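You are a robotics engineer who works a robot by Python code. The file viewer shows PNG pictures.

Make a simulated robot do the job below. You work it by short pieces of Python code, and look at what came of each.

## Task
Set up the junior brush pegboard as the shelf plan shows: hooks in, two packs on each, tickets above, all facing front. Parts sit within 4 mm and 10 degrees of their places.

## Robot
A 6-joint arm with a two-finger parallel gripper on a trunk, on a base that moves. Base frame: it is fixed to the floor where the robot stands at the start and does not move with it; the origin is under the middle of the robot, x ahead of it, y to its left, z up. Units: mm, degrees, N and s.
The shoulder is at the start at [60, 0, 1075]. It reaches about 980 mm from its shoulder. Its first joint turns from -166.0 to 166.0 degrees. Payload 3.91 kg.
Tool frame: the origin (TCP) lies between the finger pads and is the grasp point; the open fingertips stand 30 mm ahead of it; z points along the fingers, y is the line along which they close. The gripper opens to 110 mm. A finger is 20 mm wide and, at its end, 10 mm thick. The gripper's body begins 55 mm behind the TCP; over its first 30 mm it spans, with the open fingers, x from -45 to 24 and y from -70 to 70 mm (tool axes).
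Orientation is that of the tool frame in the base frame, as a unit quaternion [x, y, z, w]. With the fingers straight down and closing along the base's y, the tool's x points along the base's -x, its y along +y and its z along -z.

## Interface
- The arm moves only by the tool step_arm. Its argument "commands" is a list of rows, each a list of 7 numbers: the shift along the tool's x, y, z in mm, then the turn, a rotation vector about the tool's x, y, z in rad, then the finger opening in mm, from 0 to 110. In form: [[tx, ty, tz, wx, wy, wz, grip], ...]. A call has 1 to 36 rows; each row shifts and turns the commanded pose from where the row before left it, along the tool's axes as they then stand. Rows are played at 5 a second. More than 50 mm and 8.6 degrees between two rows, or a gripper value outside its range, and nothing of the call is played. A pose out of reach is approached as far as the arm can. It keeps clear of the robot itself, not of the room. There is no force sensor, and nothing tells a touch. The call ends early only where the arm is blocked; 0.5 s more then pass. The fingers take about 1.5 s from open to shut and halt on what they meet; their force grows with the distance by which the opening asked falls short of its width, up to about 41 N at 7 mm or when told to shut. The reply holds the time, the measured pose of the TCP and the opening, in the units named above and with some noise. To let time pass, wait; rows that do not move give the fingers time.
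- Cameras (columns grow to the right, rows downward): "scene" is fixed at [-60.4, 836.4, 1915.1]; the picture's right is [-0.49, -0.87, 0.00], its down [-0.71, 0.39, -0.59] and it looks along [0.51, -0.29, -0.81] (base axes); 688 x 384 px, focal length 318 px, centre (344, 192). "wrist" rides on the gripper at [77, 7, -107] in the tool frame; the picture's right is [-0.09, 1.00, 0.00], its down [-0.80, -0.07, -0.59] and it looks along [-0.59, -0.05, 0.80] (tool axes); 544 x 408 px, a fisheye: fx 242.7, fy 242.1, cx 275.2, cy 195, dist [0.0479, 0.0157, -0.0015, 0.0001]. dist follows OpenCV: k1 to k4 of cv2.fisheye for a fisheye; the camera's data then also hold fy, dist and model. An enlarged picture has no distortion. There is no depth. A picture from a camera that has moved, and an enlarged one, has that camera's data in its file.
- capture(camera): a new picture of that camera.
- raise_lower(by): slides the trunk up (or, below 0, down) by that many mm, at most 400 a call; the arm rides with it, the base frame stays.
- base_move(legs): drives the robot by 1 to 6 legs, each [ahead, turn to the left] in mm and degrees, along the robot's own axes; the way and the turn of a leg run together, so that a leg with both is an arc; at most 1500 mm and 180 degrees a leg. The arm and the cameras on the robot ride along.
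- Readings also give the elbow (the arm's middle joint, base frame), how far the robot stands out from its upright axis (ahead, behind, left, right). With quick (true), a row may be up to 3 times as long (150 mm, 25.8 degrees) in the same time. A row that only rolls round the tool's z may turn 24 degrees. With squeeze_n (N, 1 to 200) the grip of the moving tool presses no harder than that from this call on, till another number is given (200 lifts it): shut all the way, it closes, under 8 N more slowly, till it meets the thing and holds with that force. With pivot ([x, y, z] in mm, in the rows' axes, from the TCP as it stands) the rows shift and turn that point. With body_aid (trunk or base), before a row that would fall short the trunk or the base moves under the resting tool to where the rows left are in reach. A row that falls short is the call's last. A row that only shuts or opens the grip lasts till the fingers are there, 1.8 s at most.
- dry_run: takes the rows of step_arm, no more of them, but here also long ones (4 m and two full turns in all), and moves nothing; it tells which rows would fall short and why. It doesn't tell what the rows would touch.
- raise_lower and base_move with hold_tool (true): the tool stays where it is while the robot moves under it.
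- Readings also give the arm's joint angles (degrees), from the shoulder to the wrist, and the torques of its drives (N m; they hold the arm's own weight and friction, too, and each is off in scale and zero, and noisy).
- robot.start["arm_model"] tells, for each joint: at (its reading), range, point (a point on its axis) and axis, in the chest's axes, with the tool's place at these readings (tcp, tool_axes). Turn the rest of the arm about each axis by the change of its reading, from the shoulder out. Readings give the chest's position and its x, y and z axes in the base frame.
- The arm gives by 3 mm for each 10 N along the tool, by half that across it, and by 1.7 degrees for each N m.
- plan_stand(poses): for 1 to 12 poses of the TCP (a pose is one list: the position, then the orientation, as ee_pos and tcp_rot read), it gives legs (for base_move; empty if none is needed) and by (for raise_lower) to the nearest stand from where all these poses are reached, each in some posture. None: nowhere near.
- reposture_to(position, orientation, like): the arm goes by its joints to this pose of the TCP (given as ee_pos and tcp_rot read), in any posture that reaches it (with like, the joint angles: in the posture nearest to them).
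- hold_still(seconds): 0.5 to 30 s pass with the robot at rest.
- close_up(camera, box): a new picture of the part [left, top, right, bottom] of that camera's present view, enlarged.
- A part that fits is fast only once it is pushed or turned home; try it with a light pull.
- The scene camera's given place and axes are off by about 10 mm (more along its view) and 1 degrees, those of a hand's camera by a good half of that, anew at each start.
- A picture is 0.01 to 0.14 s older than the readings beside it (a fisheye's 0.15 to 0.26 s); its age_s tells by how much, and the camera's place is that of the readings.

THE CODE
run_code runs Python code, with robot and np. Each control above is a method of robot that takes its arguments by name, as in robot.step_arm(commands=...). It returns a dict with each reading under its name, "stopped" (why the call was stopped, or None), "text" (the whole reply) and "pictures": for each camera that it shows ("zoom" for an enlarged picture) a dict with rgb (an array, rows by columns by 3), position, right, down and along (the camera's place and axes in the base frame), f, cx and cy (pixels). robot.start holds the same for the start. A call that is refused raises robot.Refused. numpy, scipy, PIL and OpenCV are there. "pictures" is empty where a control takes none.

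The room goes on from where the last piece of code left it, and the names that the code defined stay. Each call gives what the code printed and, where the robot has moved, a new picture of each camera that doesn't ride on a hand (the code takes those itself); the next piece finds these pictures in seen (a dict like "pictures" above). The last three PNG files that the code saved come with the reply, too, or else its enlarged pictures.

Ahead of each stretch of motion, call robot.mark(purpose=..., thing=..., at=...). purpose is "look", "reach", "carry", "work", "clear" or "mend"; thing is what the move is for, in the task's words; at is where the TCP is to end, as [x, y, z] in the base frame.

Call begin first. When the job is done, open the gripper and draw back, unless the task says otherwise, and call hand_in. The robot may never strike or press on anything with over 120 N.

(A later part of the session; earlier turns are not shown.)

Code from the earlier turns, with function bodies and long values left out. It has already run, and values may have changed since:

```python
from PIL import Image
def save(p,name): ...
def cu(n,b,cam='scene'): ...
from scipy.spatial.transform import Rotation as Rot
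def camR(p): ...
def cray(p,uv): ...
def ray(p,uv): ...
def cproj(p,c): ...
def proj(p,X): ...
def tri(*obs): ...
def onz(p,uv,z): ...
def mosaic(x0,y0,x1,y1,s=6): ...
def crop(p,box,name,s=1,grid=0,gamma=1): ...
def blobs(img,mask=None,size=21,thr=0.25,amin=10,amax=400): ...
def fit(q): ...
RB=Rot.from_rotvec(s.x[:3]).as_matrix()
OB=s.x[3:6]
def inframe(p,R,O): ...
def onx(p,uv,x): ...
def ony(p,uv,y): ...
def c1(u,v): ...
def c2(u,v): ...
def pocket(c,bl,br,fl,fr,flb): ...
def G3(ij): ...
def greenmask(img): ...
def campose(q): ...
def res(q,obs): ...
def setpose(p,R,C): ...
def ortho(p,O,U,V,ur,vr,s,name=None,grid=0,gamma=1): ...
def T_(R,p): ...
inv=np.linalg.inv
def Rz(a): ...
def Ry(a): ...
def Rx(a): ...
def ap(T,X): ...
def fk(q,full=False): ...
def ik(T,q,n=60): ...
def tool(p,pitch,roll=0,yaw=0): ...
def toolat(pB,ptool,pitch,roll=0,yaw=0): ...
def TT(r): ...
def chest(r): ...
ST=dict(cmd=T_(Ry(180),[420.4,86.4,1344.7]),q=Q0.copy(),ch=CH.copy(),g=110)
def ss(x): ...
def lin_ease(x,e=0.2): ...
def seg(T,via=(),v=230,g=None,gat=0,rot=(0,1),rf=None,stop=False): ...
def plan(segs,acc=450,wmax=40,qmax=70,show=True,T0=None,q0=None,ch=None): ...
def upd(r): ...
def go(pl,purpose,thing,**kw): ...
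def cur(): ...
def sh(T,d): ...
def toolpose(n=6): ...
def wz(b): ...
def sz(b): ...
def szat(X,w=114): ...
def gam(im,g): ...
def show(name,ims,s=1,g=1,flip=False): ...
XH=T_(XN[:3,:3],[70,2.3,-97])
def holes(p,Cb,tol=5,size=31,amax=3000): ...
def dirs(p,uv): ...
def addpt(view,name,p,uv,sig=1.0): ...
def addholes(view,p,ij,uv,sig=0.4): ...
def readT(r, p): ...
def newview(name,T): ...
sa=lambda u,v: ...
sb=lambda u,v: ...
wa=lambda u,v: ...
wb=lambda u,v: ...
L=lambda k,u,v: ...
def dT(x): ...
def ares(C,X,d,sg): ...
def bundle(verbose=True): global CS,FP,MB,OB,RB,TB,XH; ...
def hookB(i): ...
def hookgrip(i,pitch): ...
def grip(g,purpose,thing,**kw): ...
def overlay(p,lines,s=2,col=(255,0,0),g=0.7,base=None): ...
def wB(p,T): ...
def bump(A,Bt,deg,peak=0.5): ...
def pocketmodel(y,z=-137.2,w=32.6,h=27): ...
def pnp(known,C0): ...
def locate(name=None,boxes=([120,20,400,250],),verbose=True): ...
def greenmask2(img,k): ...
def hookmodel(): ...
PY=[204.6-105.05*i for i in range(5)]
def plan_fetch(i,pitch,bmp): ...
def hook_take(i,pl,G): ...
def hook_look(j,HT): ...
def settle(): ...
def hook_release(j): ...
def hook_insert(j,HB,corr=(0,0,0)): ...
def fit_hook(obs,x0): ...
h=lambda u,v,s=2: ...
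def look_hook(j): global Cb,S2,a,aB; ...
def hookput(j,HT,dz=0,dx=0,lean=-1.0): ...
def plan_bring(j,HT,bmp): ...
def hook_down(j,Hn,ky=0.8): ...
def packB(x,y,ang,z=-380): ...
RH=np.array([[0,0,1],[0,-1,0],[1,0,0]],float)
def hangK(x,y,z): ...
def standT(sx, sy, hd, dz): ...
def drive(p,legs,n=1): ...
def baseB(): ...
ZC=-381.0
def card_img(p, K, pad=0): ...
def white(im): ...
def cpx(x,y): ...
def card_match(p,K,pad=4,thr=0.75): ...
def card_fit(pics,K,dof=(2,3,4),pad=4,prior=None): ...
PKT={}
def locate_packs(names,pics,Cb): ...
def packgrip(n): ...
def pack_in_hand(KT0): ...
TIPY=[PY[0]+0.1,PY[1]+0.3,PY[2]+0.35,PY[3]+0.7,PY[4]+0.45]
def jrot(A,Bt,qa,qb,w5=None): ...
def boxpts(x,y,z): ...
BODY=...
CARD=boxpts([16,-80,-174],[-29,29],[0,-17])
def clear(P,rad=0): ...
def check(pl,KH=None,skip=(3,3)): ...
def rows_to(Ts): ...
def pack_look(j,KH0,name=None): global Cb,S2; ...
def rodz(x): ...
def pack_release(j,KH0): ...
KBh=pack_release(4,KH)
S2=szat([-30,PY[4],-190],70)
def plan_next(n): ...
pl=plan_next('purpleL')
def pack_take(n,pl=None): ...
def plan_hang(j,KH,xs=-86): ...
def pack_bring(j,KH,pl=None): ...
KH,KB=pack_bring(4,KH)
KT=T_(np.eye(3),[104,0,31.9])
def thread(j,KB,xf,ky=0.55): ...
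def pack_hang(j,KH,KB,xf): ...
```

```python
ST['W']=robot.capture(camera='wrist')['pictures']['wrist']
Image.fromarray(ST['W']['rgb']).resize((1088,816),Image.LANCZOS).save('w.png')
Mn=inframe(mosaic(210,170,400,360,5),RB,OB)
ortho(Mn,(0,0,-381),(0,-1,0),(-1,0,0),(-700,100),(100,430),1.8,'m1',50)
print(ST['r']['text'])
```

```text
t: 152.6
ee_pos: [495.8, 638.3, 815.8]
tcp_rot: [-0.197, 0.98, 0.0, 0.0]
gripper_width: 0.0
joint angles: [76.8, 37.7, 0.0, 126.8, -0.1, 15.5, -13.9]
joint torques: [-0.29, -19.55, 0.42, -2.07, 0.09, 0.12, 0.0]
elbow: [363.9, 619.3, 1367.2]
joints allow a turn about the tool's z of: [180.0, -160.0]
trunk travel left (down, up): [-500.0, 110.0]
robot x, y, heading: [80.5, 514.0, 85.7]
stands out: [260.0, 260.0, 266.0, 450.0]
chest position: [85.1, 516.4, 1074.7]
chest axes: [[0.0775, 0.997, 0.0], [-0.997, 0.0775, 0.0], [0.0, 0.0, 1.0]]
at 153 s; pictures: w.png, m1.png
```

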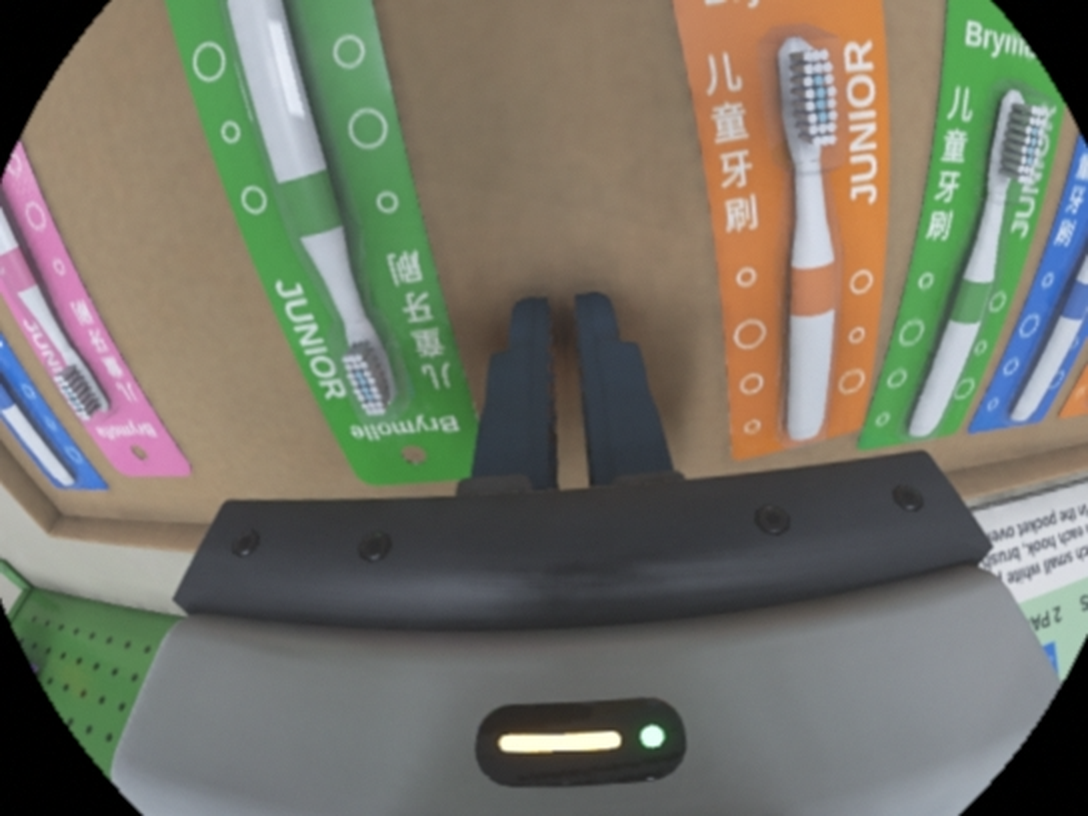

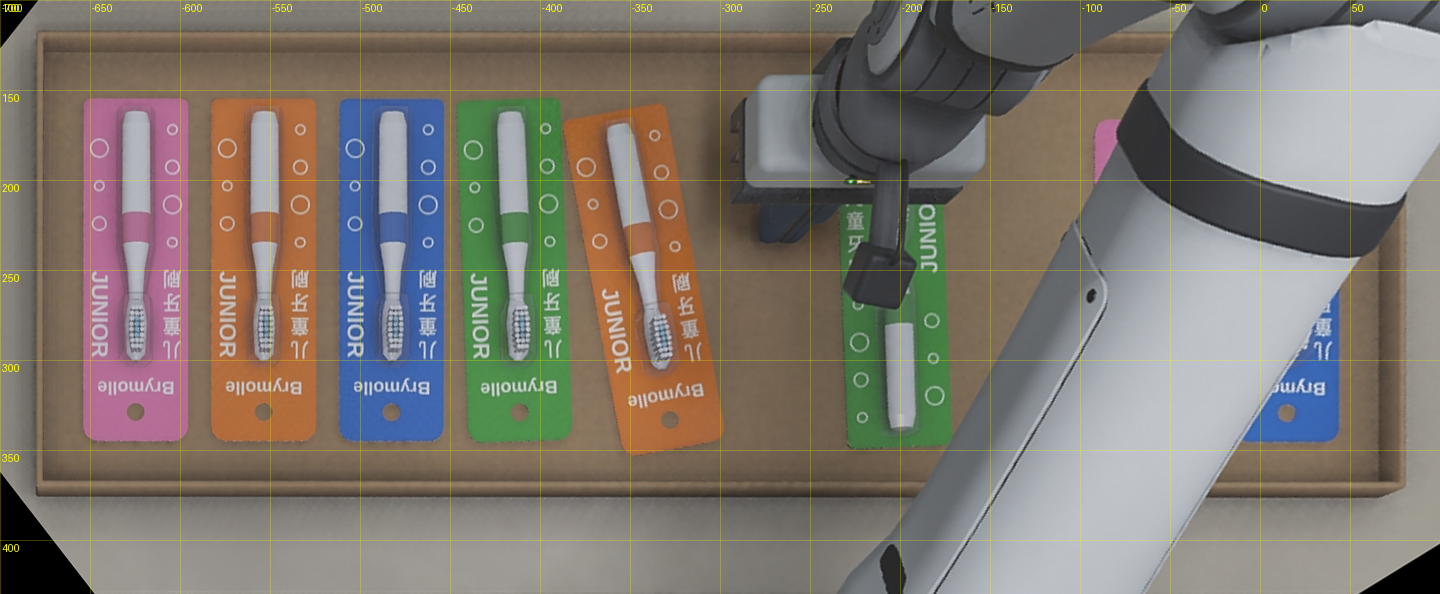

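```python
K,nn,rms=card_fit([Mn],packB(-333,328.3,9.85,ZC));PKT['orangeR']=K;print(K[:3,3],nn,rms)
K,nn,rms=card_fit([Mn],packB(-329,411.3,1.7,ZC));PKT['greenL']=K;print(K[:3,3],nn,rms)
for n in('blueL','orangeL','pinkL'):
    K,nn,rms=card_fit([Mn],PKT[n]);print(n,K[:3,3]-PKT[n][:3,3],nn)
Cb=locate_packs(['orangeR','greenR','greenL'],[ST['W'],wz([330,0,480,230]),wz([80,0,250,250])],cur()@XH)
A=cur();G=packgrip('orangeR')
pl=plan([seg(sh(A,[0,0,20]),v=90,g=38),seg(sh(G,[0,0,22]),via=[A[:3,3]+[0,0,45],G[:3,3]+[0,0,47]],v=130),seg(G,v=60)])
go(pl,'mend','pack')
settle();Cb=locate_packs(['orangeR'],[ST['W'],wz([180,0,370,190])],cur()@XH)
show('m1',[wz([170,0,380,210])],1.3)
```

```text
[-333.54  327.67 -381.  ] 18 0.030107315504639957
[-329.31  411.21 -381.  ] 18 0.034112382996505965
blueL [ 0.   -0.02  0.  ] 18
orangeL [ 0.01 -0.02  0.  ] 18
pinkL [ 0.01 -0.01  0.  ] 18
pack points 89 rms 0.39 seen-cmd [-0.38 -0.58 -0.37] [-0.08 -0.05  0.05]
rows 8 ikerr 0.0 qend [ 66.  37. 130.   0.  13. -14.] margin [ 87.  80.  17. 164.  95. 158.] min|J6| 13
mend t 154.7 B [-230.4   346.07 -348.58] err [ 0.83 -0.28  0.52] [0.01 0.11 0.09] w 37.7 q [ 66.  37. 130.  -0.  14. -13.]
pack points 21 rms 0.43 seen-cmd [ 0.12 -0.59 -1.02] [-0.07  0.16  0.07]
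at 155 s; pictures: scene, m1.png
```

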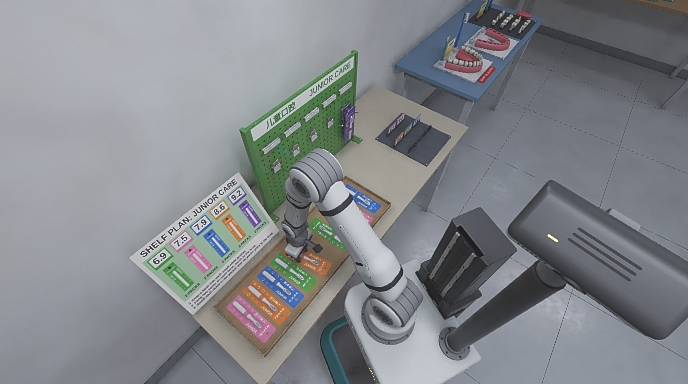

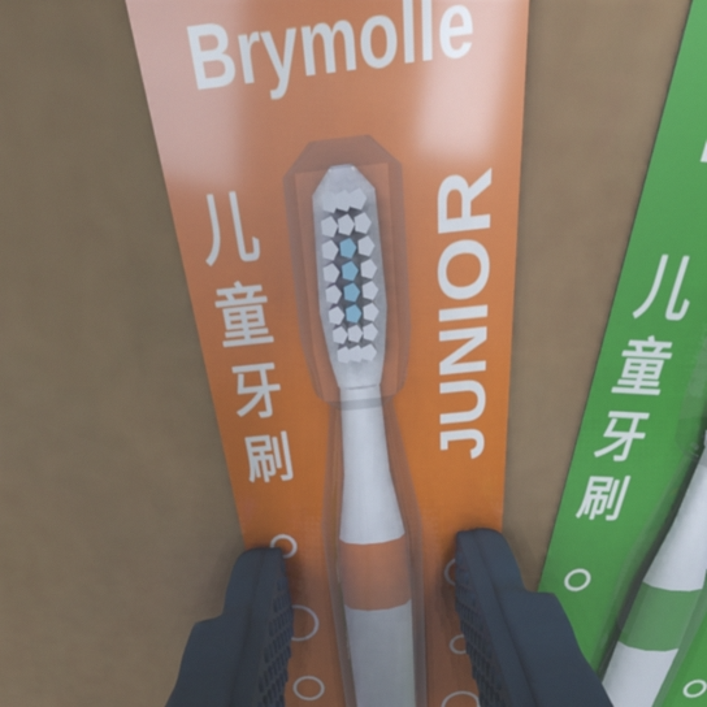

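```python
r=grip(0,'reach','pack',squeeze_n=25);assert 18<r['gripper_width']<22
KH,ps=pack_in_hand(KT)
KH,KB=pack_bring(3,KH)
```

```text
grip 19.9 None err [ 0.91 -0.1   0.62]
pack in hand [103.94  -0.03  31.01] [-0.12 -0.08  0.16] 12 0.02
rows 31 ikerr 0.0 qend [121.  59.  93. 119.  76.  23.] margin [ 38.  59.  17.  45.  35. 149.] min|J6| 13
clear table,hooks,board,plan,tickets [ 44.  65. 128.  69. 234.]
carry t 163.4 B [-117.08 -112.73 -231.08] err [-0.22 -2.5  -1.09] [ 0.08  0.1  -0.01] w 19.9 q [121.  59.  93. 119.  76.  24.]
holes 246 rms 0.22 tool seen - read [-1.29 -1.17 -0.09] [0.01 0.25 0.02]
pack in hand [103.92  -0.02  31.09] [-0.11 -0.12  0.15] 12 0.02
hole [ -86.76 -111.18 -126.44] tip y -109.84999999999998 tilt [0.01 0.28 0.03]
at 164 s; pictures: scene, m2.png
```

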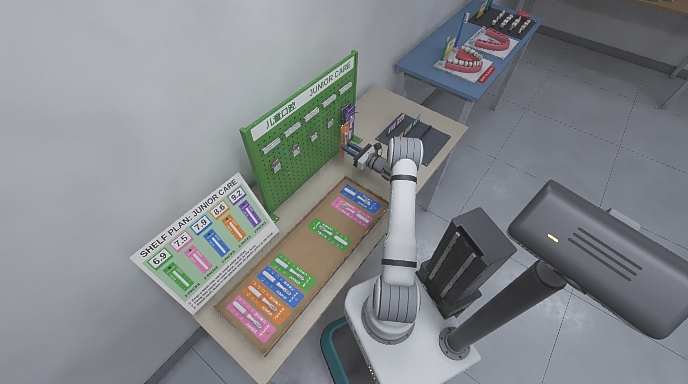

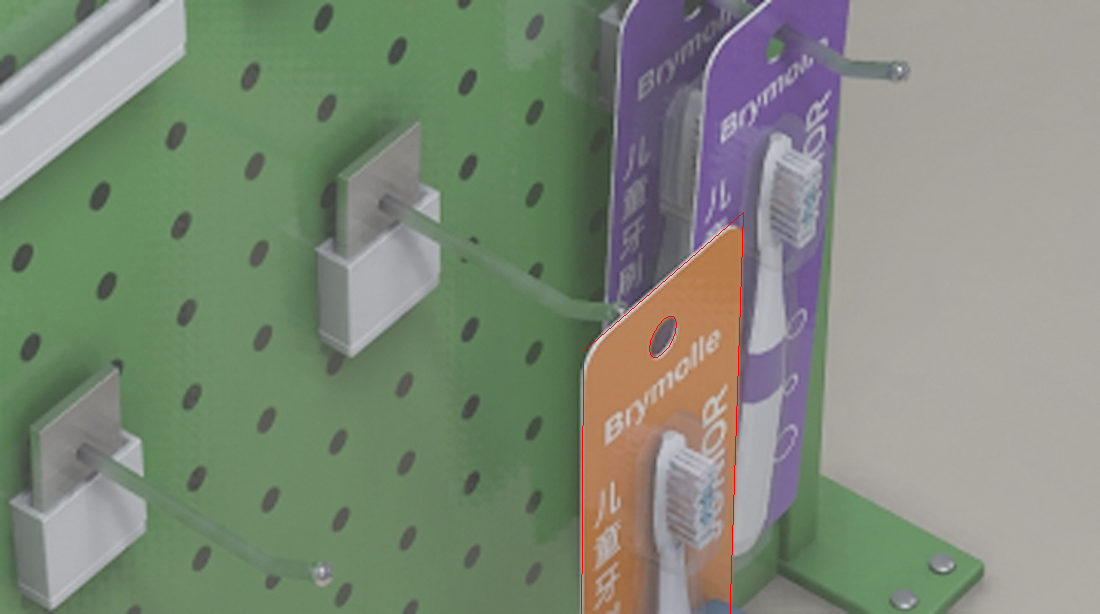

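```python
def plan_next(n):
    A=cur();G=packgrip(n);out=A.copy();out[0,3]=min(A[0,3]-45,-112);P_=sh(G,[0,0,26])
    q_g=[ST['q'][0],40,100,0,35,150 if n in('greenR','pinkR') else 0]
    rf,qa,qb=jrot(out,P_,ST['q'],q_g);po=out[:3,3];pg=P_[:3,3]
    pl=plan([seg(out,v=150),seg(P_,via=[po+[-110,0,0],[-240,0.4*po[1]+0.6*pg[1],-170],pg+[0,0,130]],rf=rf,rot=(0.04,0.88))])
    check(pl,None,(4,3));return pl
def pack_refresh(n):
    K,nn,rms=card_fit([szat(ap(PKT[n],[-80,0,0]),100)],PKT[n]) if True else None
    print('scene check',n,K[:3,3]-PKT[n][:3,3],nn)
    return K,nn
def pack_take(n,pl=None):
    if pl is None:pl=plan_next(n)
    t=robot.dry_run(commands=pl['rows'][:36])['text'];assert t.startswith('every row'),t
    go(pl,'reach','pack')
    pz=wz([180,0,370,190]);show('m3',[pz],1);Kp=inv(cur())@PKT[n]
    K,nn,rms=card_fit([setpose(pz,XH[:3,:3],XH[:3,3])],Kp,dof=(2,3,4,5),pad=6)
    D=inv(Kp)@K;print('pack check',D[:3,3],np.degrees(np.arctan2(D[1,0],D[0,0])).round(2),nn)
    assert nn>=6 and np.linalg.norm(D[:2,3])<4
    go(plan([seg(packgrip(n),v=70)]),'reach','pack')
    r=grip(0,'reach','pack',squeeze_n=25);assert 18<r['gripper_width']<22,r['gripper_width']
    KH,ps=pack_in_hand(KT);return KH
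pack_hang(3,KH,KB,-18)
pack_refresh('orangeL')
KH=pack_take('orangeL')
KH,KB=pack_bring(3,KH)
```

```text
rows 8 ikerr 0.0 qend [115.  63.  84. 123.  71.  27.] margin [ 43.  55.  54.  41.  39. 145.] min|J6| 71
carry t 165.9 B [ -48.91 -110.04 -235.78] err [-0.81 -0.55 -0.43] [-0.05  0.29 -0.01] w 19.9 q [115.  63.  84. 123.  71.  27.]
holes 156 rms 0.26 tool seen - read [-1.41  0.29  0.19] [-0.    0.22  0.04]
pack in hand [103.92  -0.02  31.1 ] [-0.09 -0.13  0.16] 12 0.02
hole [ -18.15 -108.96 -131.52] tip y -109.84999999999998 tilt [-0.    0.27  0.07]
grip 37.9 None err [-0.67 -0.72 -0.33]
pack in hand [103.27  -0.02  31.36] [-0.13  1.68 -0.  ] 16 0.02
HUNG hole [ -18.01 -109.18 -132.38] tilt [-0.14 -1.54  0.04]
scene check orangeL [ 0.02 -0.04  0.  ] 18
rows 33 ikerr 0.0 qend [ 38.  36. 122.  -0.  22.  25.] margin [ 41.  55.  21.  41.  35. 145.] min|J6| 22
clear table,hooks,board,plan,tickets [ 52.  37. 104.  53. 213.]
reach t 175.1 B [-223.64  551.51 -323.18] err [ 1.54 -1.71 -0.08] [-0.22  0.05 -0.06] w 37.9 q [ 38.  36. 122.  -1.  22.  26.]
pack check [0.86 1.43 1.74] 0.04 14
rows 3 ikerr 0.0 qend [ 38.  40. 122.   0.  19.  25.] margin [126.  78.  25. 164.  93. 147.] min|J6| 19
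reach t 176.2 B [-224.9   554.2  -349.58] err [ 0.29  0.99 -0.48] [-0.14 -0.09 -0.06] w 37.9 q [ 38.  40. 122.  -1.  19.  26.]
grip 20.3 None err [-0.36  0.72 -0.58]
pack in hand [104.4   -0.11  30.79] [-0.28  0.02  0.1 ] 12 0.02
rows 32 ikerr 0.0 qend [121.  59.  93. 119.  76.  24.] margin [ 40.  59.  22.  45.  34. 147.] min|J6| 19
clear table,hooks,board,plan,tickets [ 42.  63. 107.  54. 240.]
carry t 184.5 B [-117.59 -110.34 -231.18] err [-0.77 -0.05 -0.8 ] [-0.25 -0.12 -0.09] w 20.3 q [121.  59.  93. 119.  76.  23.]
holes 247 rms 0.23 tool seen - read [-1.2  -0.26 -0.22] [-0.2  -0.01 -0.01]
pack in hand [104.38  -0.07  30.83] [-0.25  0.03  0.12] 12 0.01
hole [ -87.19 -109.95 -126.43] tip y -109.84999999999998 tilt [-0.18 -0.02  0.02]
at 185 s; pictures: scene, m1.png, m3.png, m2.png
```

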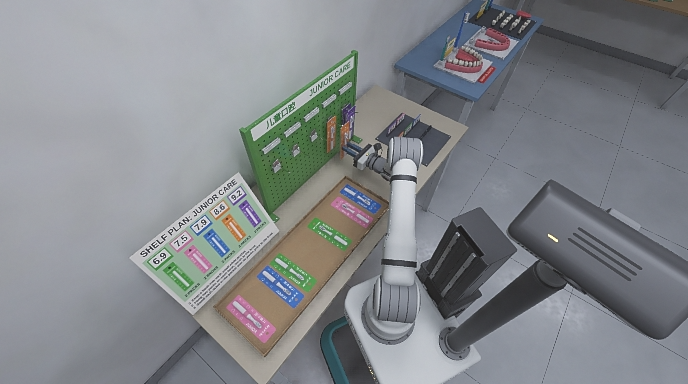

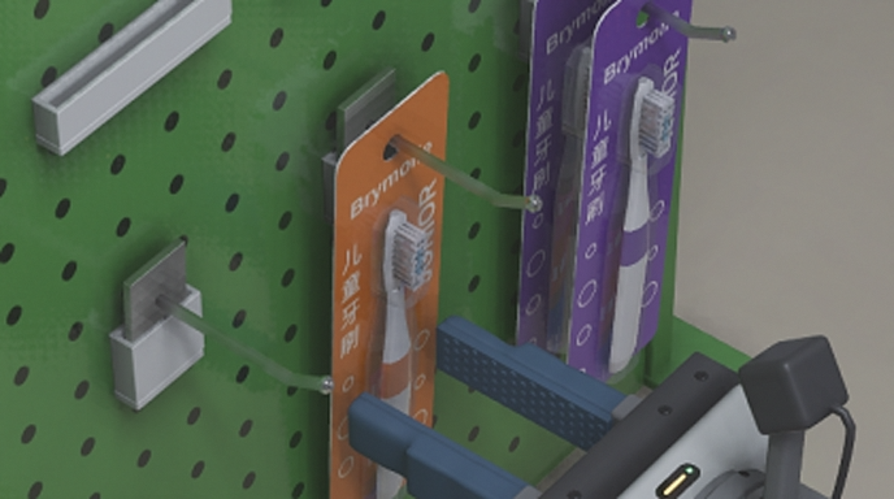

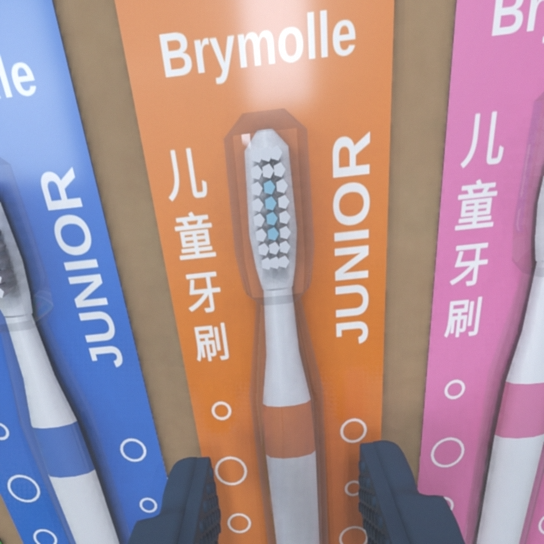

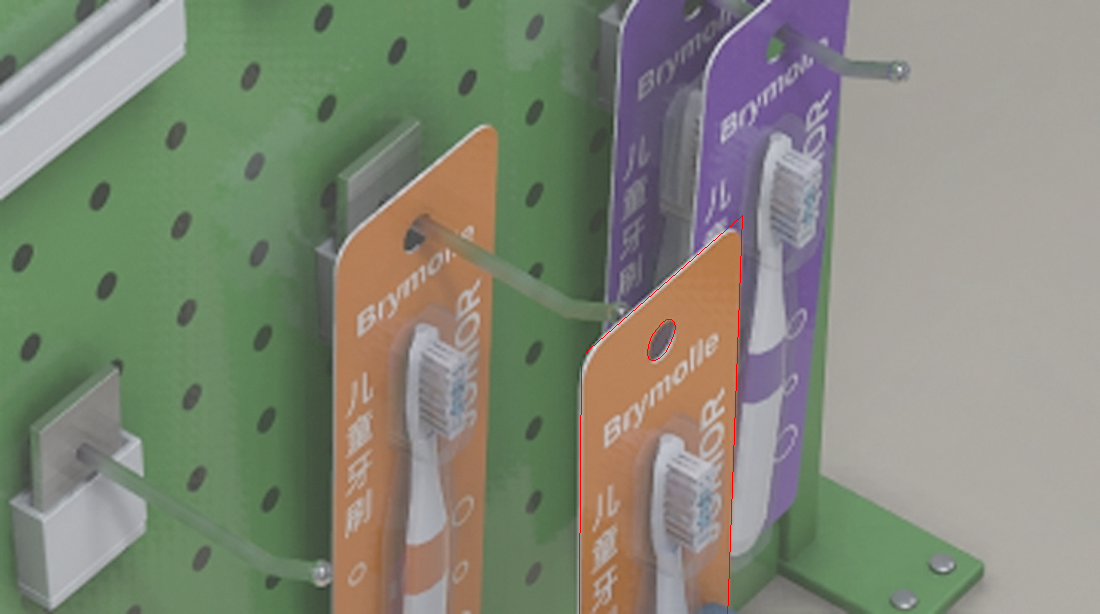

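```python
def check(pl,KH=None,skip=(3,3)):
    out=[]
    for T in pl['Ts'][skip[0]:len(pl['Ts'])-skip[1]]:
        P=ap(T,BODY)
        if KH is not None:P=np.r_[P,ap(T@KH,CARD)]
        out.append(np.minimum(clear(P),clear(ap(T,[[0,0,-205]]),75)))
    c=np.min(out,0);print('clear table,hooks,board,plan,tickets',c.round(0));pl['clear']=c
    assert c.min()>20,c
pack_hang(3,KH,KB,-42)
pack_refresh('blueR')
KH=pack_take('blueR')
KH,KB=pack_bring(2,KH)
```

```text
rows 6 ikerr 0.0 qend [117.  62.  87. 122.  73.  26.] margin [ 43.  56.  54.  42.  39. 146.] min|J6| 73
carry t 186.6 B [ -71.89 -111.55 -236.38] err [-0.25 -1.32  0.51] [-0.25 -0.12 -0.09] w 20.3 q [117.  62.  87. 122.  73.  25.]
holes 206 rms 0.23 tool seen - read [-0.94 -1.09  0.91] [-0.19 -0.02 -0.  ]
pack in hand [104.38  -0.06  30.83] [-0.23  0.02  0.12] 12 0.01
hole [ -41.74 -110.73 -131.81] tip y -109.84999999999998 tilt [-0.17 -0.01  0.05]
grip 38.4 None err [-0.64 -1.48  0.31]
pack in hand [102.94  -0.16  31.23] [0.07 3.6  1.29] 19 0.03
HUNG hole [ -41.66 -110.97 -133.4 ] tilt [ 1.03 -3.6   0.37]
scene check blueR [ 0.04 -0.03  0.  ] 18
rows 28 ikerr 0.0 qend [107.  45. 100.  -0.  35. -44.] margin [ 37.  56.  47.  42.  38. 128.] min|J6| 35
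clear table,hooks,board,plan,tickets [ 62.  44. 111. 282. 194.]
reach t 195.4 B [-225.04  -17.32 -322.08] err [ 0.68 -2.03  1.02] [-0.34  0.07  0.06] w 38.4 q [107.  45. 100.  -1.  35. -43.]
pack check [0.27 1.99 0.41] 0.1 15
rows 3 ikerr 0.0 qend [107.  48. 100.  -0.  32. -44.] margin [ 57.  70.  47. 164.  80. 128.] min|J6| 32
reach t 196.5 B [-227.44  -15.55 -348.58] err [-1.73 -0.26  0.52] [-0.34  0.07  0.06] w 38.4 q [107.  48. 100.  -1.  32. -43.]
grip 19.8 None err [-0.28 -1.73  0.62]
pack in hand [103.32   0.16  32.28] [-0.56 -0.11  0.22] 10 0.01
rows 28 ikerr 0.0 qend [114.  54. 111. 127.  80.  12.] margin [ 40.  64.  34.  37.  33. 128.] min|J6| 32
clear table,hooks,board,plan,tickets [ 34.  41. 108. 232. 249.]
carry t 203.7 B [-117.81   -8.17 -226.98] err [ 0.27 -2.47  2.4 ] [0.06 0.14 0.31] w 19.8 q [114.  54. 110. 127.  80.  13.]
holes 227 rms 0.23 tool seen - read [-0.53 -1.67  1.35] [-0.01  0.22  0.31]
pack in hand [103.3    0.15  32.36] [-0.47 -0.13  0.22] 12 0.01
hole [ -86.07   -6.76 -124.99] tip y -5.15 tilt [-0.01  0.24  0.4 ]
at 204 s; pictures: scene, m1.png, m3.png, m2.png
```

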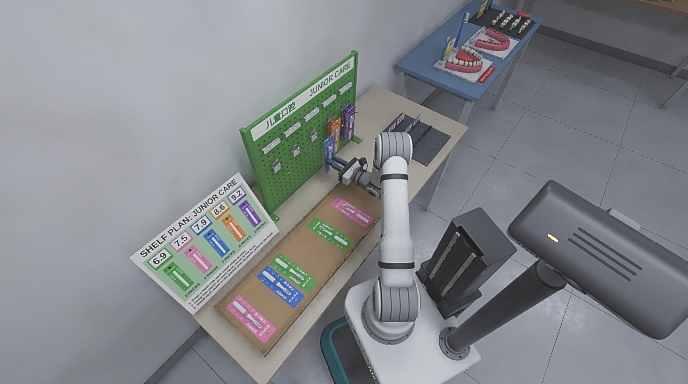

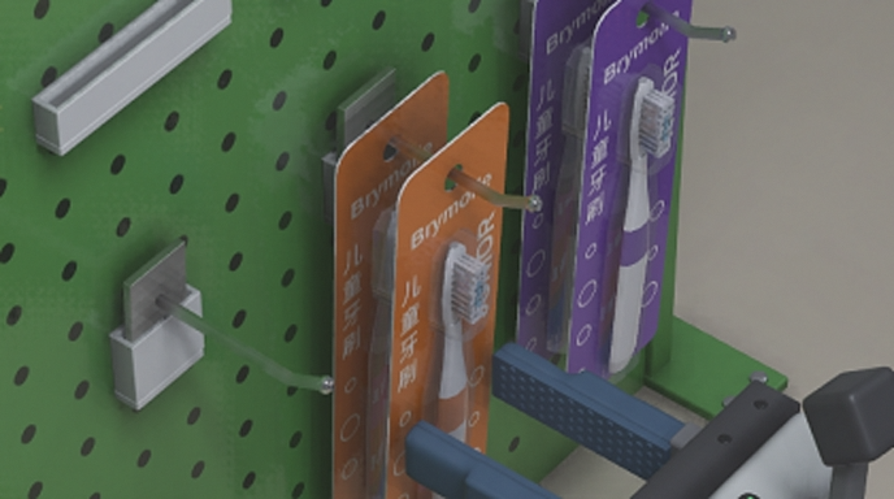

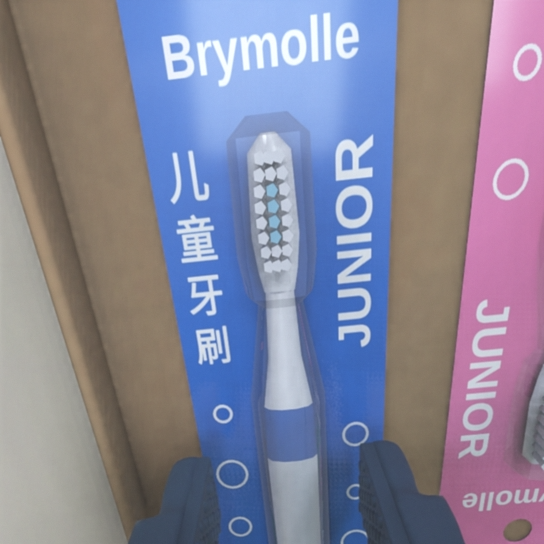

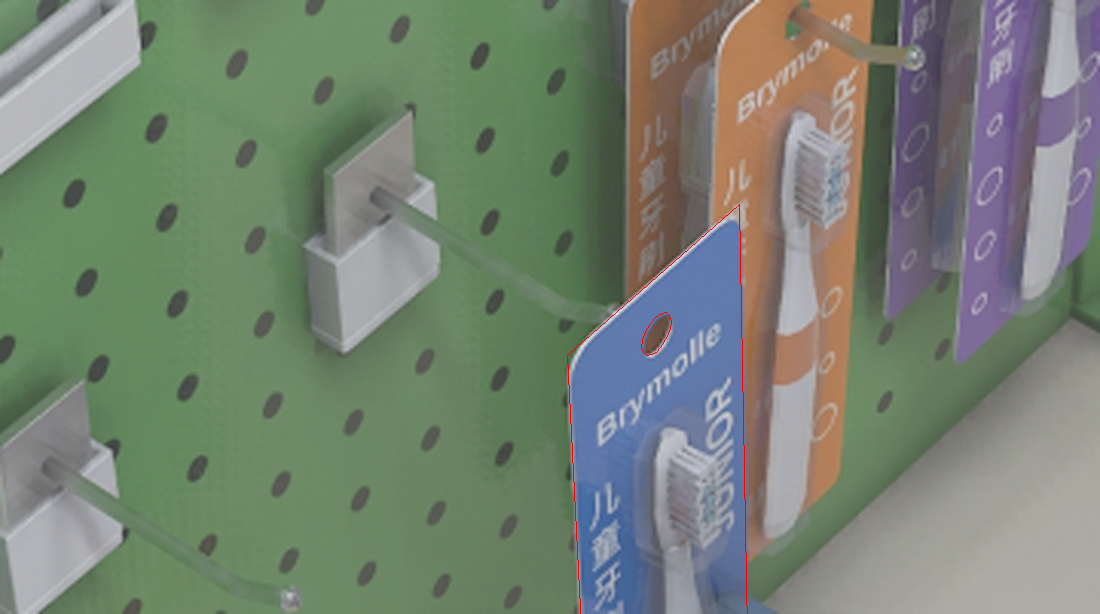

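```python
pack_hang(2,KH,KB,-18)
pack_refresh('blueL')
KH=pack_take('blueL')
KH,KB=pack_bring(2,KH)
```

```text
rows 8 ikerr 0.0 qend [108.  57. 102. 132.  76.  15.] margin [ 50.  61.  36.  32.  35. 157.] min|J6| 76
carry t 206.1 B [ -50.38   -6.47 -235.58] err [-0.36 -1.66  0.61] [-0.02  0.16 -0.12] w 19.8 q [108.  57. 102. 132.  75.  16.]
holes 159 rms 0.25 tool seen - read [-1.19 -1.58  0.97] [-0.02  0.22 -0.11]
pack in hand [103.3    0.16  32.31] [-0.4  -0.08  0.23] 12 0.02
hole [ -18.7    -6.02 -132.18] tip y -5.15 tilt [-0.01  0.2   0.05]
grip 38.1 None err [-0.77 -1.6   0.71]
pack in hand [103.21  -0.03  32.53] [-0.41  1.67  0.41] 16 0.02
HUNG hole [ -18.75   -6.01 -132.38] tilt [ 0.19 -1.56  0.05]
scene check blueL [ 0.02 -0.06  0.  ] 18
rows 32 ikerr 0.0 qend [ 47.  34. 126.  -0.  19.  16.] margin [ 45.  61.  19.  32.  32. 149.] min|J6| 19
clear table,hooks,board,plan,tickets [ 53.  39. 100.  51. 310.]
reach t 214.5 B [-225.36  482.15 -324.38] err [-0.11 -0.   -1.28] [-0.02 -0.11 -0.29] w 38.1 q [ 47.  34. 126.  -0.  19.  17.]
pack check [-0.14 -0.27  0.69] -0.18 16
rows 3 ikerr 0.0 qend [ 47.  38. 126.   0.  16.  16.] margin [117.  80.  21. 164.  96. 156.] min|J6| 16
reach t 215.4 B [-225.88  481.18 -349.88] err [-0.63 -0.98 -0.78] [-0.02 -0.11 -0.29] w 38.1 q [ 47.  38. 126.  -0.  16.  17.]
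grip 20.0 None err [-1.1  -1.32 -0.68]
pack in hand [102.48   0.26  30.9 ] [-0.15  0.    0.3 ] 10 0.01
rows 31 ikerr 0.0 qend [114.  53. 111. 128.  80.  12.] margin [ 45.  65.  20.  36.  30. 150.] min|J6| 16
clear table,hooks,board,plan,tickets [ 43.  62. 102.  48. 334.]
carry t 223.2 B [-118.87   -6.31 -227.78] err [-1.97 -0.79  0.7 ] [-0.09  0.08 -0.04] w 20.0 q [114.  53. 111. 127.  80.  12.]
holes 225 rms 0.23 tool seen - read [-2.57 -0.78  1.16] [-0.24  0.23  0.1 ]
pack in hand [102.49   0.22  30.98] [-0.06 -0.02  0.28] 11 0.01
hole [ -88.08   -5.56 -125.16] tip y -5.15 tilt [-0.26  0.25  0.18]
at 224 s; pictures: scene, m1.png, m3.png, m2.png
```

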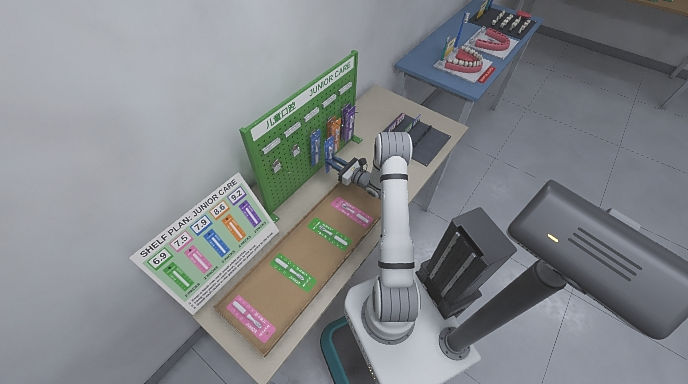

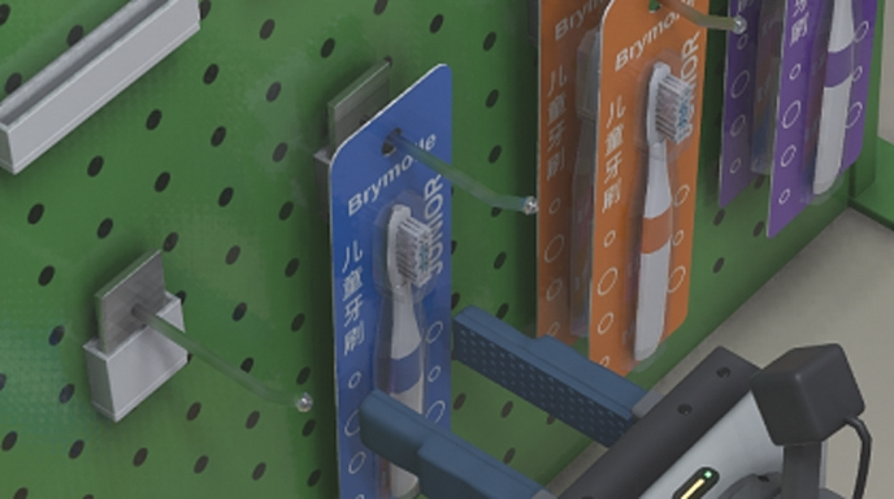

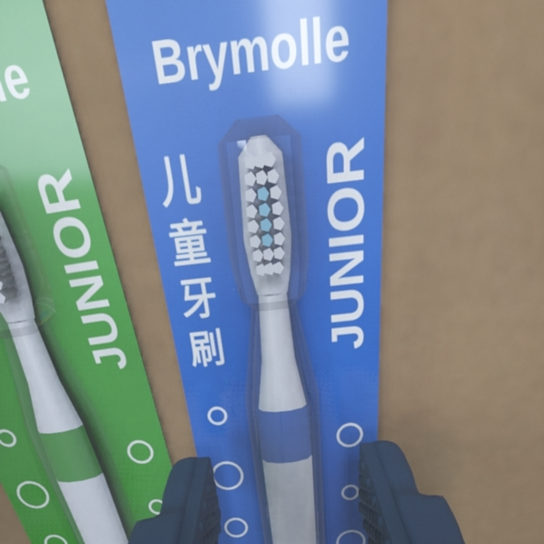

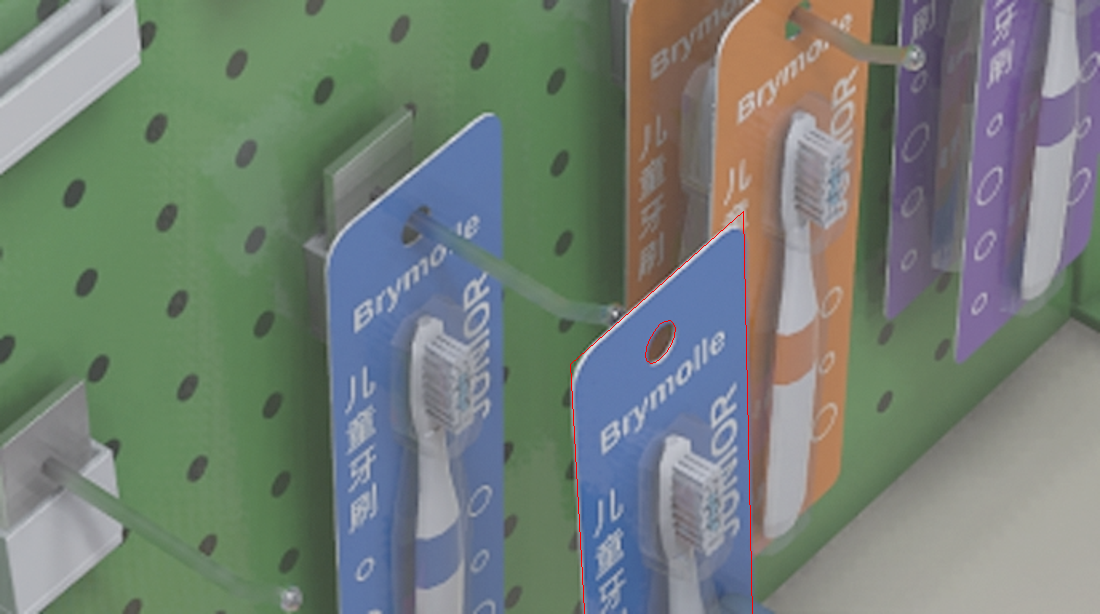

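```python
pack_hang(2,KH,KB,-42)
pack_refresh('pinkR')
pl=plan_next('pinkR');print(pl['Qs'][::10].round(0));print(robot.dry_run(commands=pl['rows'])['text'])
print(np.array([np.r_[t[:3,3],t[:3,2],t[:3,0]] for t in pl['Ts']])[::2].round(1))
```

```text
rows 6 ikerr 0.0 qend [110.  56. 105. 131.  77.  14.] margin [ 50.  62.  36.  33.  35. 158.] min|J6| 77
carry t 225.2 B [ -72.7    -6.42 -236.58] err [-1.88 -1.12 -0.32] [-0.33  0.13  0.04] w 20.0 q [110.  56. 105. 131.  77.  14.]
holes 193 rms 0.22 tool seen - read [-2.13 -1.51  1.2 ] [-0.24  0.22  0.08]
pack in hand [102.49   0.19  30.92] [-0.09  0.04  0.27] 10 0.01
hole [ -41.63   -6.05 -132.9 ] tip y -5.15 tilt [-0.28  0.19  0.13]
grip 38.1 None err [ 0.45 -1.77  0.68]
pack in hand [102.39   0.05  31.29] [-0.06  3.82  1.07] 18 0.02
HUNG hole [ -40.66   -5.69 -133.36] tilt [ 0.55 -3.64  0.22]
scene check pinkR [-0.01 -0.    0.  ] 18
rows 21 ikerr 0.0 qend [105.  37. 119.  -0.  24. 138.] margin [41. 62. 28. 33. 34. 34.] min|J6| 24
clear table,hooks,board,plan,tickets [ 67.  44. 111. 247. 267.]
[[110.  56. 105. 131.  77.  14.]
 [113.  55. 109. 128.  80.  12.]
 [117.  53. 113. 121.  81.  14.]
 [123.  47. 108.  90.  72.  46.]
 [121.  42. 101.  58.  69.  80.]
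 [116.  36. 102.  33.  64. 104.]
 [109.  32. 110.  14.  49. 122.]
 [105.  32. 118.   1.  31. 137.]
 [105.  36. 119.  -0.  25. 138.]]
every row is in reach
[[ -70.8   -5.3 -236.3    1.     0.    -0.     0.     0.     1. ]
 [-104.7   -5.3 -236.3    1.     0.    -0.     0.     0.     1. ]
 [-156.9   -2.7 -232.5    1.     0.1   -0.1    0.1   -0.1    1. ]
 [-177.2    1.  -227.5    0.9    0.3   -0.2    0.3   -0.2    0.9]
 [-194.9    6.1 -221.4    0.8    0.4   -0.4    0.5   -0.2    0.8]
 [-213.    13.5 -214.2    0.7    0.5   -0.5    0.7   -0.2    0.7]
 [-232.1   24.1 -207.6    0.5    0.6   -0.7    0.9   -0.1    0.5]
 [-252.4   38.3 -207.7    0.3    0.5   -0.8    1.    -0.     0.3]
 [-269.6   51.4 -224.5    0.1    0.4   -0.9    1.     0.     0.1]
 [-280.1   59.1 -255.    -0.     0.1   -1.     1.     0.    -0. ]
 [-286.2   63.2 -314.4    0.     0.    -1.     1.    -0.     0. ]]
at 228 s; pictures: scene, m2.png, m1.png
```

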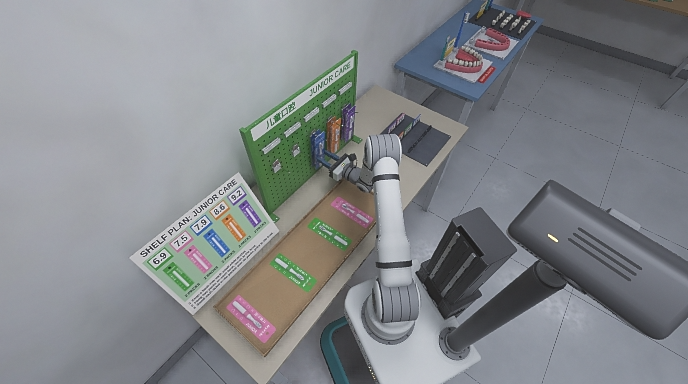

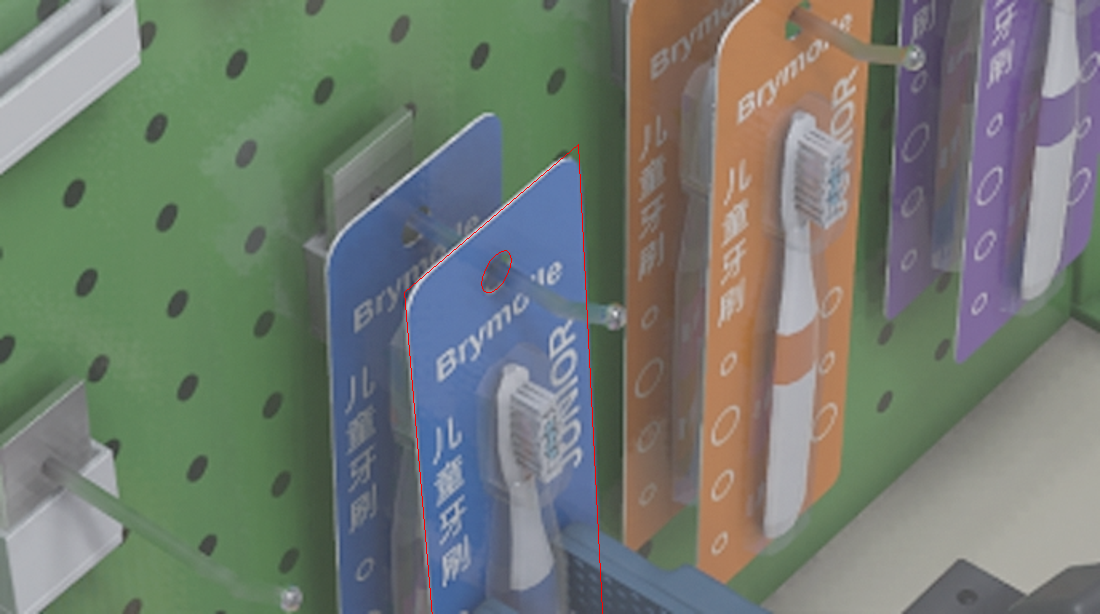

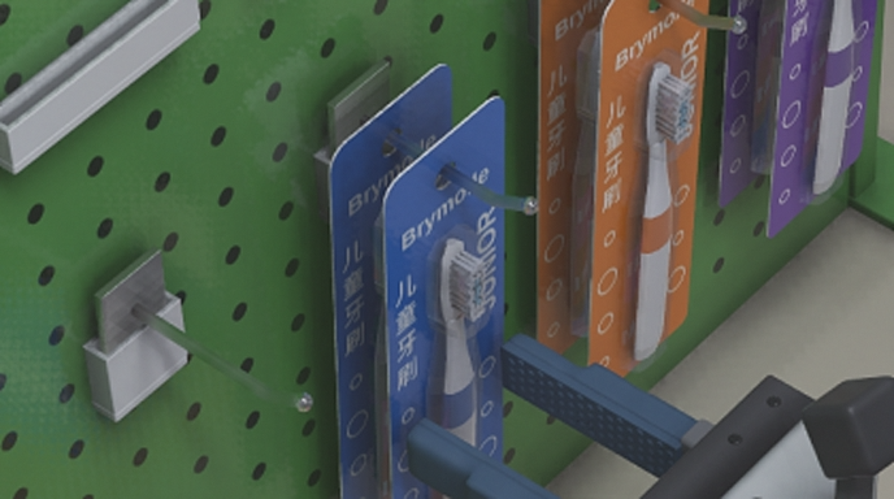

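```python
REV=('greenR','pinkR')
def plan_next_rev(n):
    A=cur();G=packgrip(n);out=A.copy();out[0,3]=min(A[0,3]-45,-112);P_=sh(G,[0,0,26]);po=out[:3,3];pg=P_[:3,3]
    pl=plan([seg(out,v=150),seg(P_,via=[po+[-110,0,0],pg+[0,0,90]],rot=(0.04,0.9))])
    check(pl,None,(4,3));return pl
def plan_hang_rev(j,KH,xs=-86):
    A=cur();up=sh(A,[0,0,30]);E=hangK(xs,TIPY[j],-126.0)@inv(KH);pe=E[:3,3];pu=up[:3,3]
    pl=plan([seg(up,v=120),seg(E,via=[pu+[0,0,90],pe+[-110,0,0]],rot=(0.04,0.9))])
    check(pl,KH);return pl
pl=plan_next_rev('pinkR');print(pl['Qs'][::8].round(0));print(robot.dry_run(commands=pl['rows'])['text'])
assert np.abs(pl['Qs'][:,4]).min()>15
KH=pack_take('pinkR',pl)
pl=plan_hang_rev(1,KH);print(pl['Qs'][::8].round(0))
assert np.abs(pl['Qs'][:,4]).min()>15
KH,KB=pack_bring(1,KH,pl)
```

```text
rows 18 ikerr 0.0 qend [105.  37. 119.  -0.  24. 138.] margin [46. 62. 24. 33. 34. 34.] min|J6| 21
clear table,hooks,board,plan,tickets [ 60.  52. 119. 250. 303.]
[[110.  56. 105. 131.  77.  14.]
 [112.  55. 108. 129.  79.  12.]
 [115.  54. 112. 127.  81.  11.]
 [118.  48. 118. 122.  72.  12.]
 [118.  39. 122. 114.  53.  19.]
 [116.  32. 123.  98.  35.  35.]
 [113.  29. 123.  64.  22.  71.]
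 [108.  30. 120.  16.  24. 121.]
 [105.  34. 119.   0.  27. 138.]]
every row is in reach
reach t 231.8 B [-285.88   62.94 -323.58] err [ 0.37 -0.26 -0.48] [-0.    0.    0.06] w 38.1 q [105.  37. 119.  -0.  24. 138.]
pack check [ 0.69 -0.67  1.63] 0.15 13
rows 3 ikerr 0.0 qend [105.  41. 119.  -0.  21. 138.] margin [ 59.  77.  28. 164.  91.  34.] min|J6| 21
reach t 232.9 B [-285.98   61.68 -347.98] err [ 0.27 -1.52  1.12] [ 0.11 -0.02  0.06] w 38.1 q [105.  41. 119.   0.  21. 138.]
grip 19.9 None err [-0.75 -0.88  0.82]
pack in hand [104.22  -0.28  32.52] [ 0.15 -0.32  0.04] 10 0.03
rows 19 ikerr 0.0 qend [104.  51. 124. 138.  87.   3.] margin [51. 67. 12. 26. 27. 34.] min|J6| 18
clear table,hooks,board,plan,tickets [ 35.  44. 111. 183. 371.]
[[105.  41. 119.  -0.  21. 138.]
 [105.  38. 119.  -0.  23. 138.]
 [105.  35. 119.   1.  26. 138.]
 [107.  29. 124.  24.  20. 113.]
 [111.  26. 130.  85.  22.  52.]
 [112.  29. 134. 116.  40.  20.]
 [112.  37. 135. 128.  63.   7.]
 [110.  47. 131. 133.  84.   2.]
 [106.  50. 126. 137.  88.   2.]]
carry t 238.3 B [-116.44   99.3  -230.18] err [ 1.49 -0.28  0.22] [ 0.02 -0.17  0.11] w 19.9 q [105.  51. 124. 138.  87.   3.]
holes 133 rms 0.23 tool seen - read [-0.95 -0.69  1.51] [-0.03 -0.01  0.15]
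pack in hand [104.24  -0.1   32.26] [ 0.02 -0.03  0.12] 12 0.02
hole [ -87.24   98.96 -124.67] tip y 99.85 tilt [ 0.06 -0.3   0.02]
at 239 s; pictures: scene, m3.png, m2.png
```

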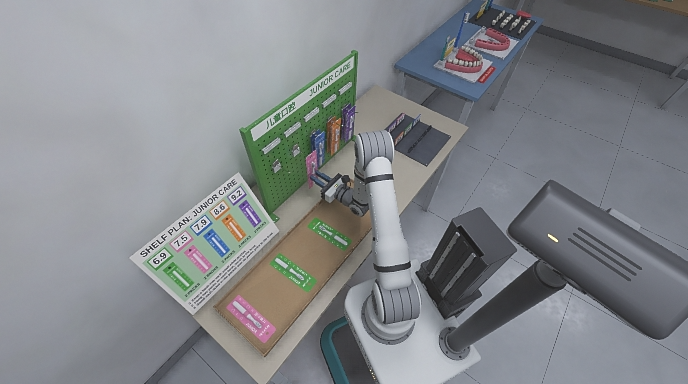

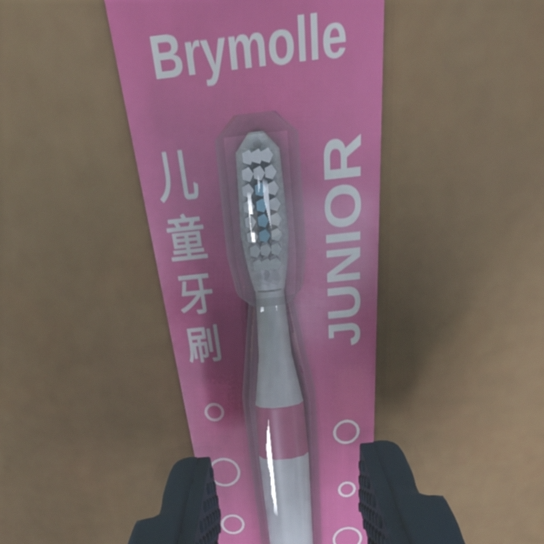

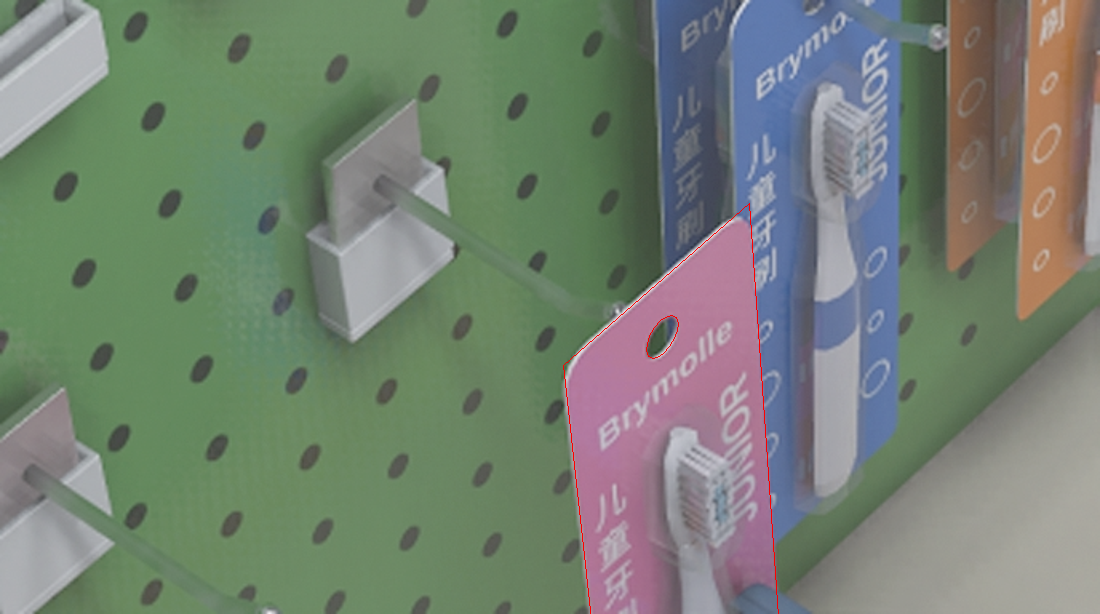

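```python
pack_hang(1,KH,KB,-18)
pack_refresh('pinkL')
KH=pack_take('pinkL')
KH,KB=pack_bring(1,KH)
```

```text
rows 9 ikerr 0.0 qend [ 99.  54. 115. 144.  81.   7.] margin [ 60.  64.  23.  20.  28. 165.] min|J6| 81
carry t 240.8 B [ -48.55  100.04 -237.48] err [ 0.15 -0.03  0.06] [ 0.02 -0.17 -0.05] w 19.9 q [ 99.  54. 115. 144.  81.   7.]
holes 100 rms 0.25 tool seen - read [-0.73  0.26  0.95] [-0.06 -0.05  0.17]
pack in hand [104.24  -0.09  32.15] [0.05 0.03 0.12] 10 0.02
hole [ -17.96  100.46 -132.34] tip y 99.85 tilt [ 0.02 -0.4   0.07]
grip 38.0 None err [-0.13 -0.45 -0.44]
pack in hand [104.68  -0.25  32.47] [ 0.03  1.33 -0.12] 15 0.02
HUNG hole [ -17.77  100.22 -132.34] tilt [-0.19 -1.66  0.03]
scene check pinkL [ 0.04 -0.08  0.  ] 18
rows 33 ikerr 0.0 qend [ 30.  39. 116.  -0.  26.  33.] margin [ 55.  64.  13.  20.  25. 139.] min|J6| 26
clear table,hooks,board,plan,tickets [ 50.  36.  74.  18. 411.]
Traceback (most recent call last):
  File "code70", line 3, in <module>
    KH=pack_take('pinkL')
  File "code65", line 12, in pack_take
    if pl is None:pl=plan_next(n)
                     ~~~~~~~~~^^^
  File "code65", line 6, in plan_next
    check(pl,None,(4,3));return pl
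    ~~~~~^^^^^^^^^^^^^^^
  File "code66", line 8, in check
    assert c.min()>20,c
           ^^^^^^^^^^
AssertionError: [ 49.66  35.95  73.82  18.21 410.66]
at 243 s; pictures: scene, m2.png, m1.png
```

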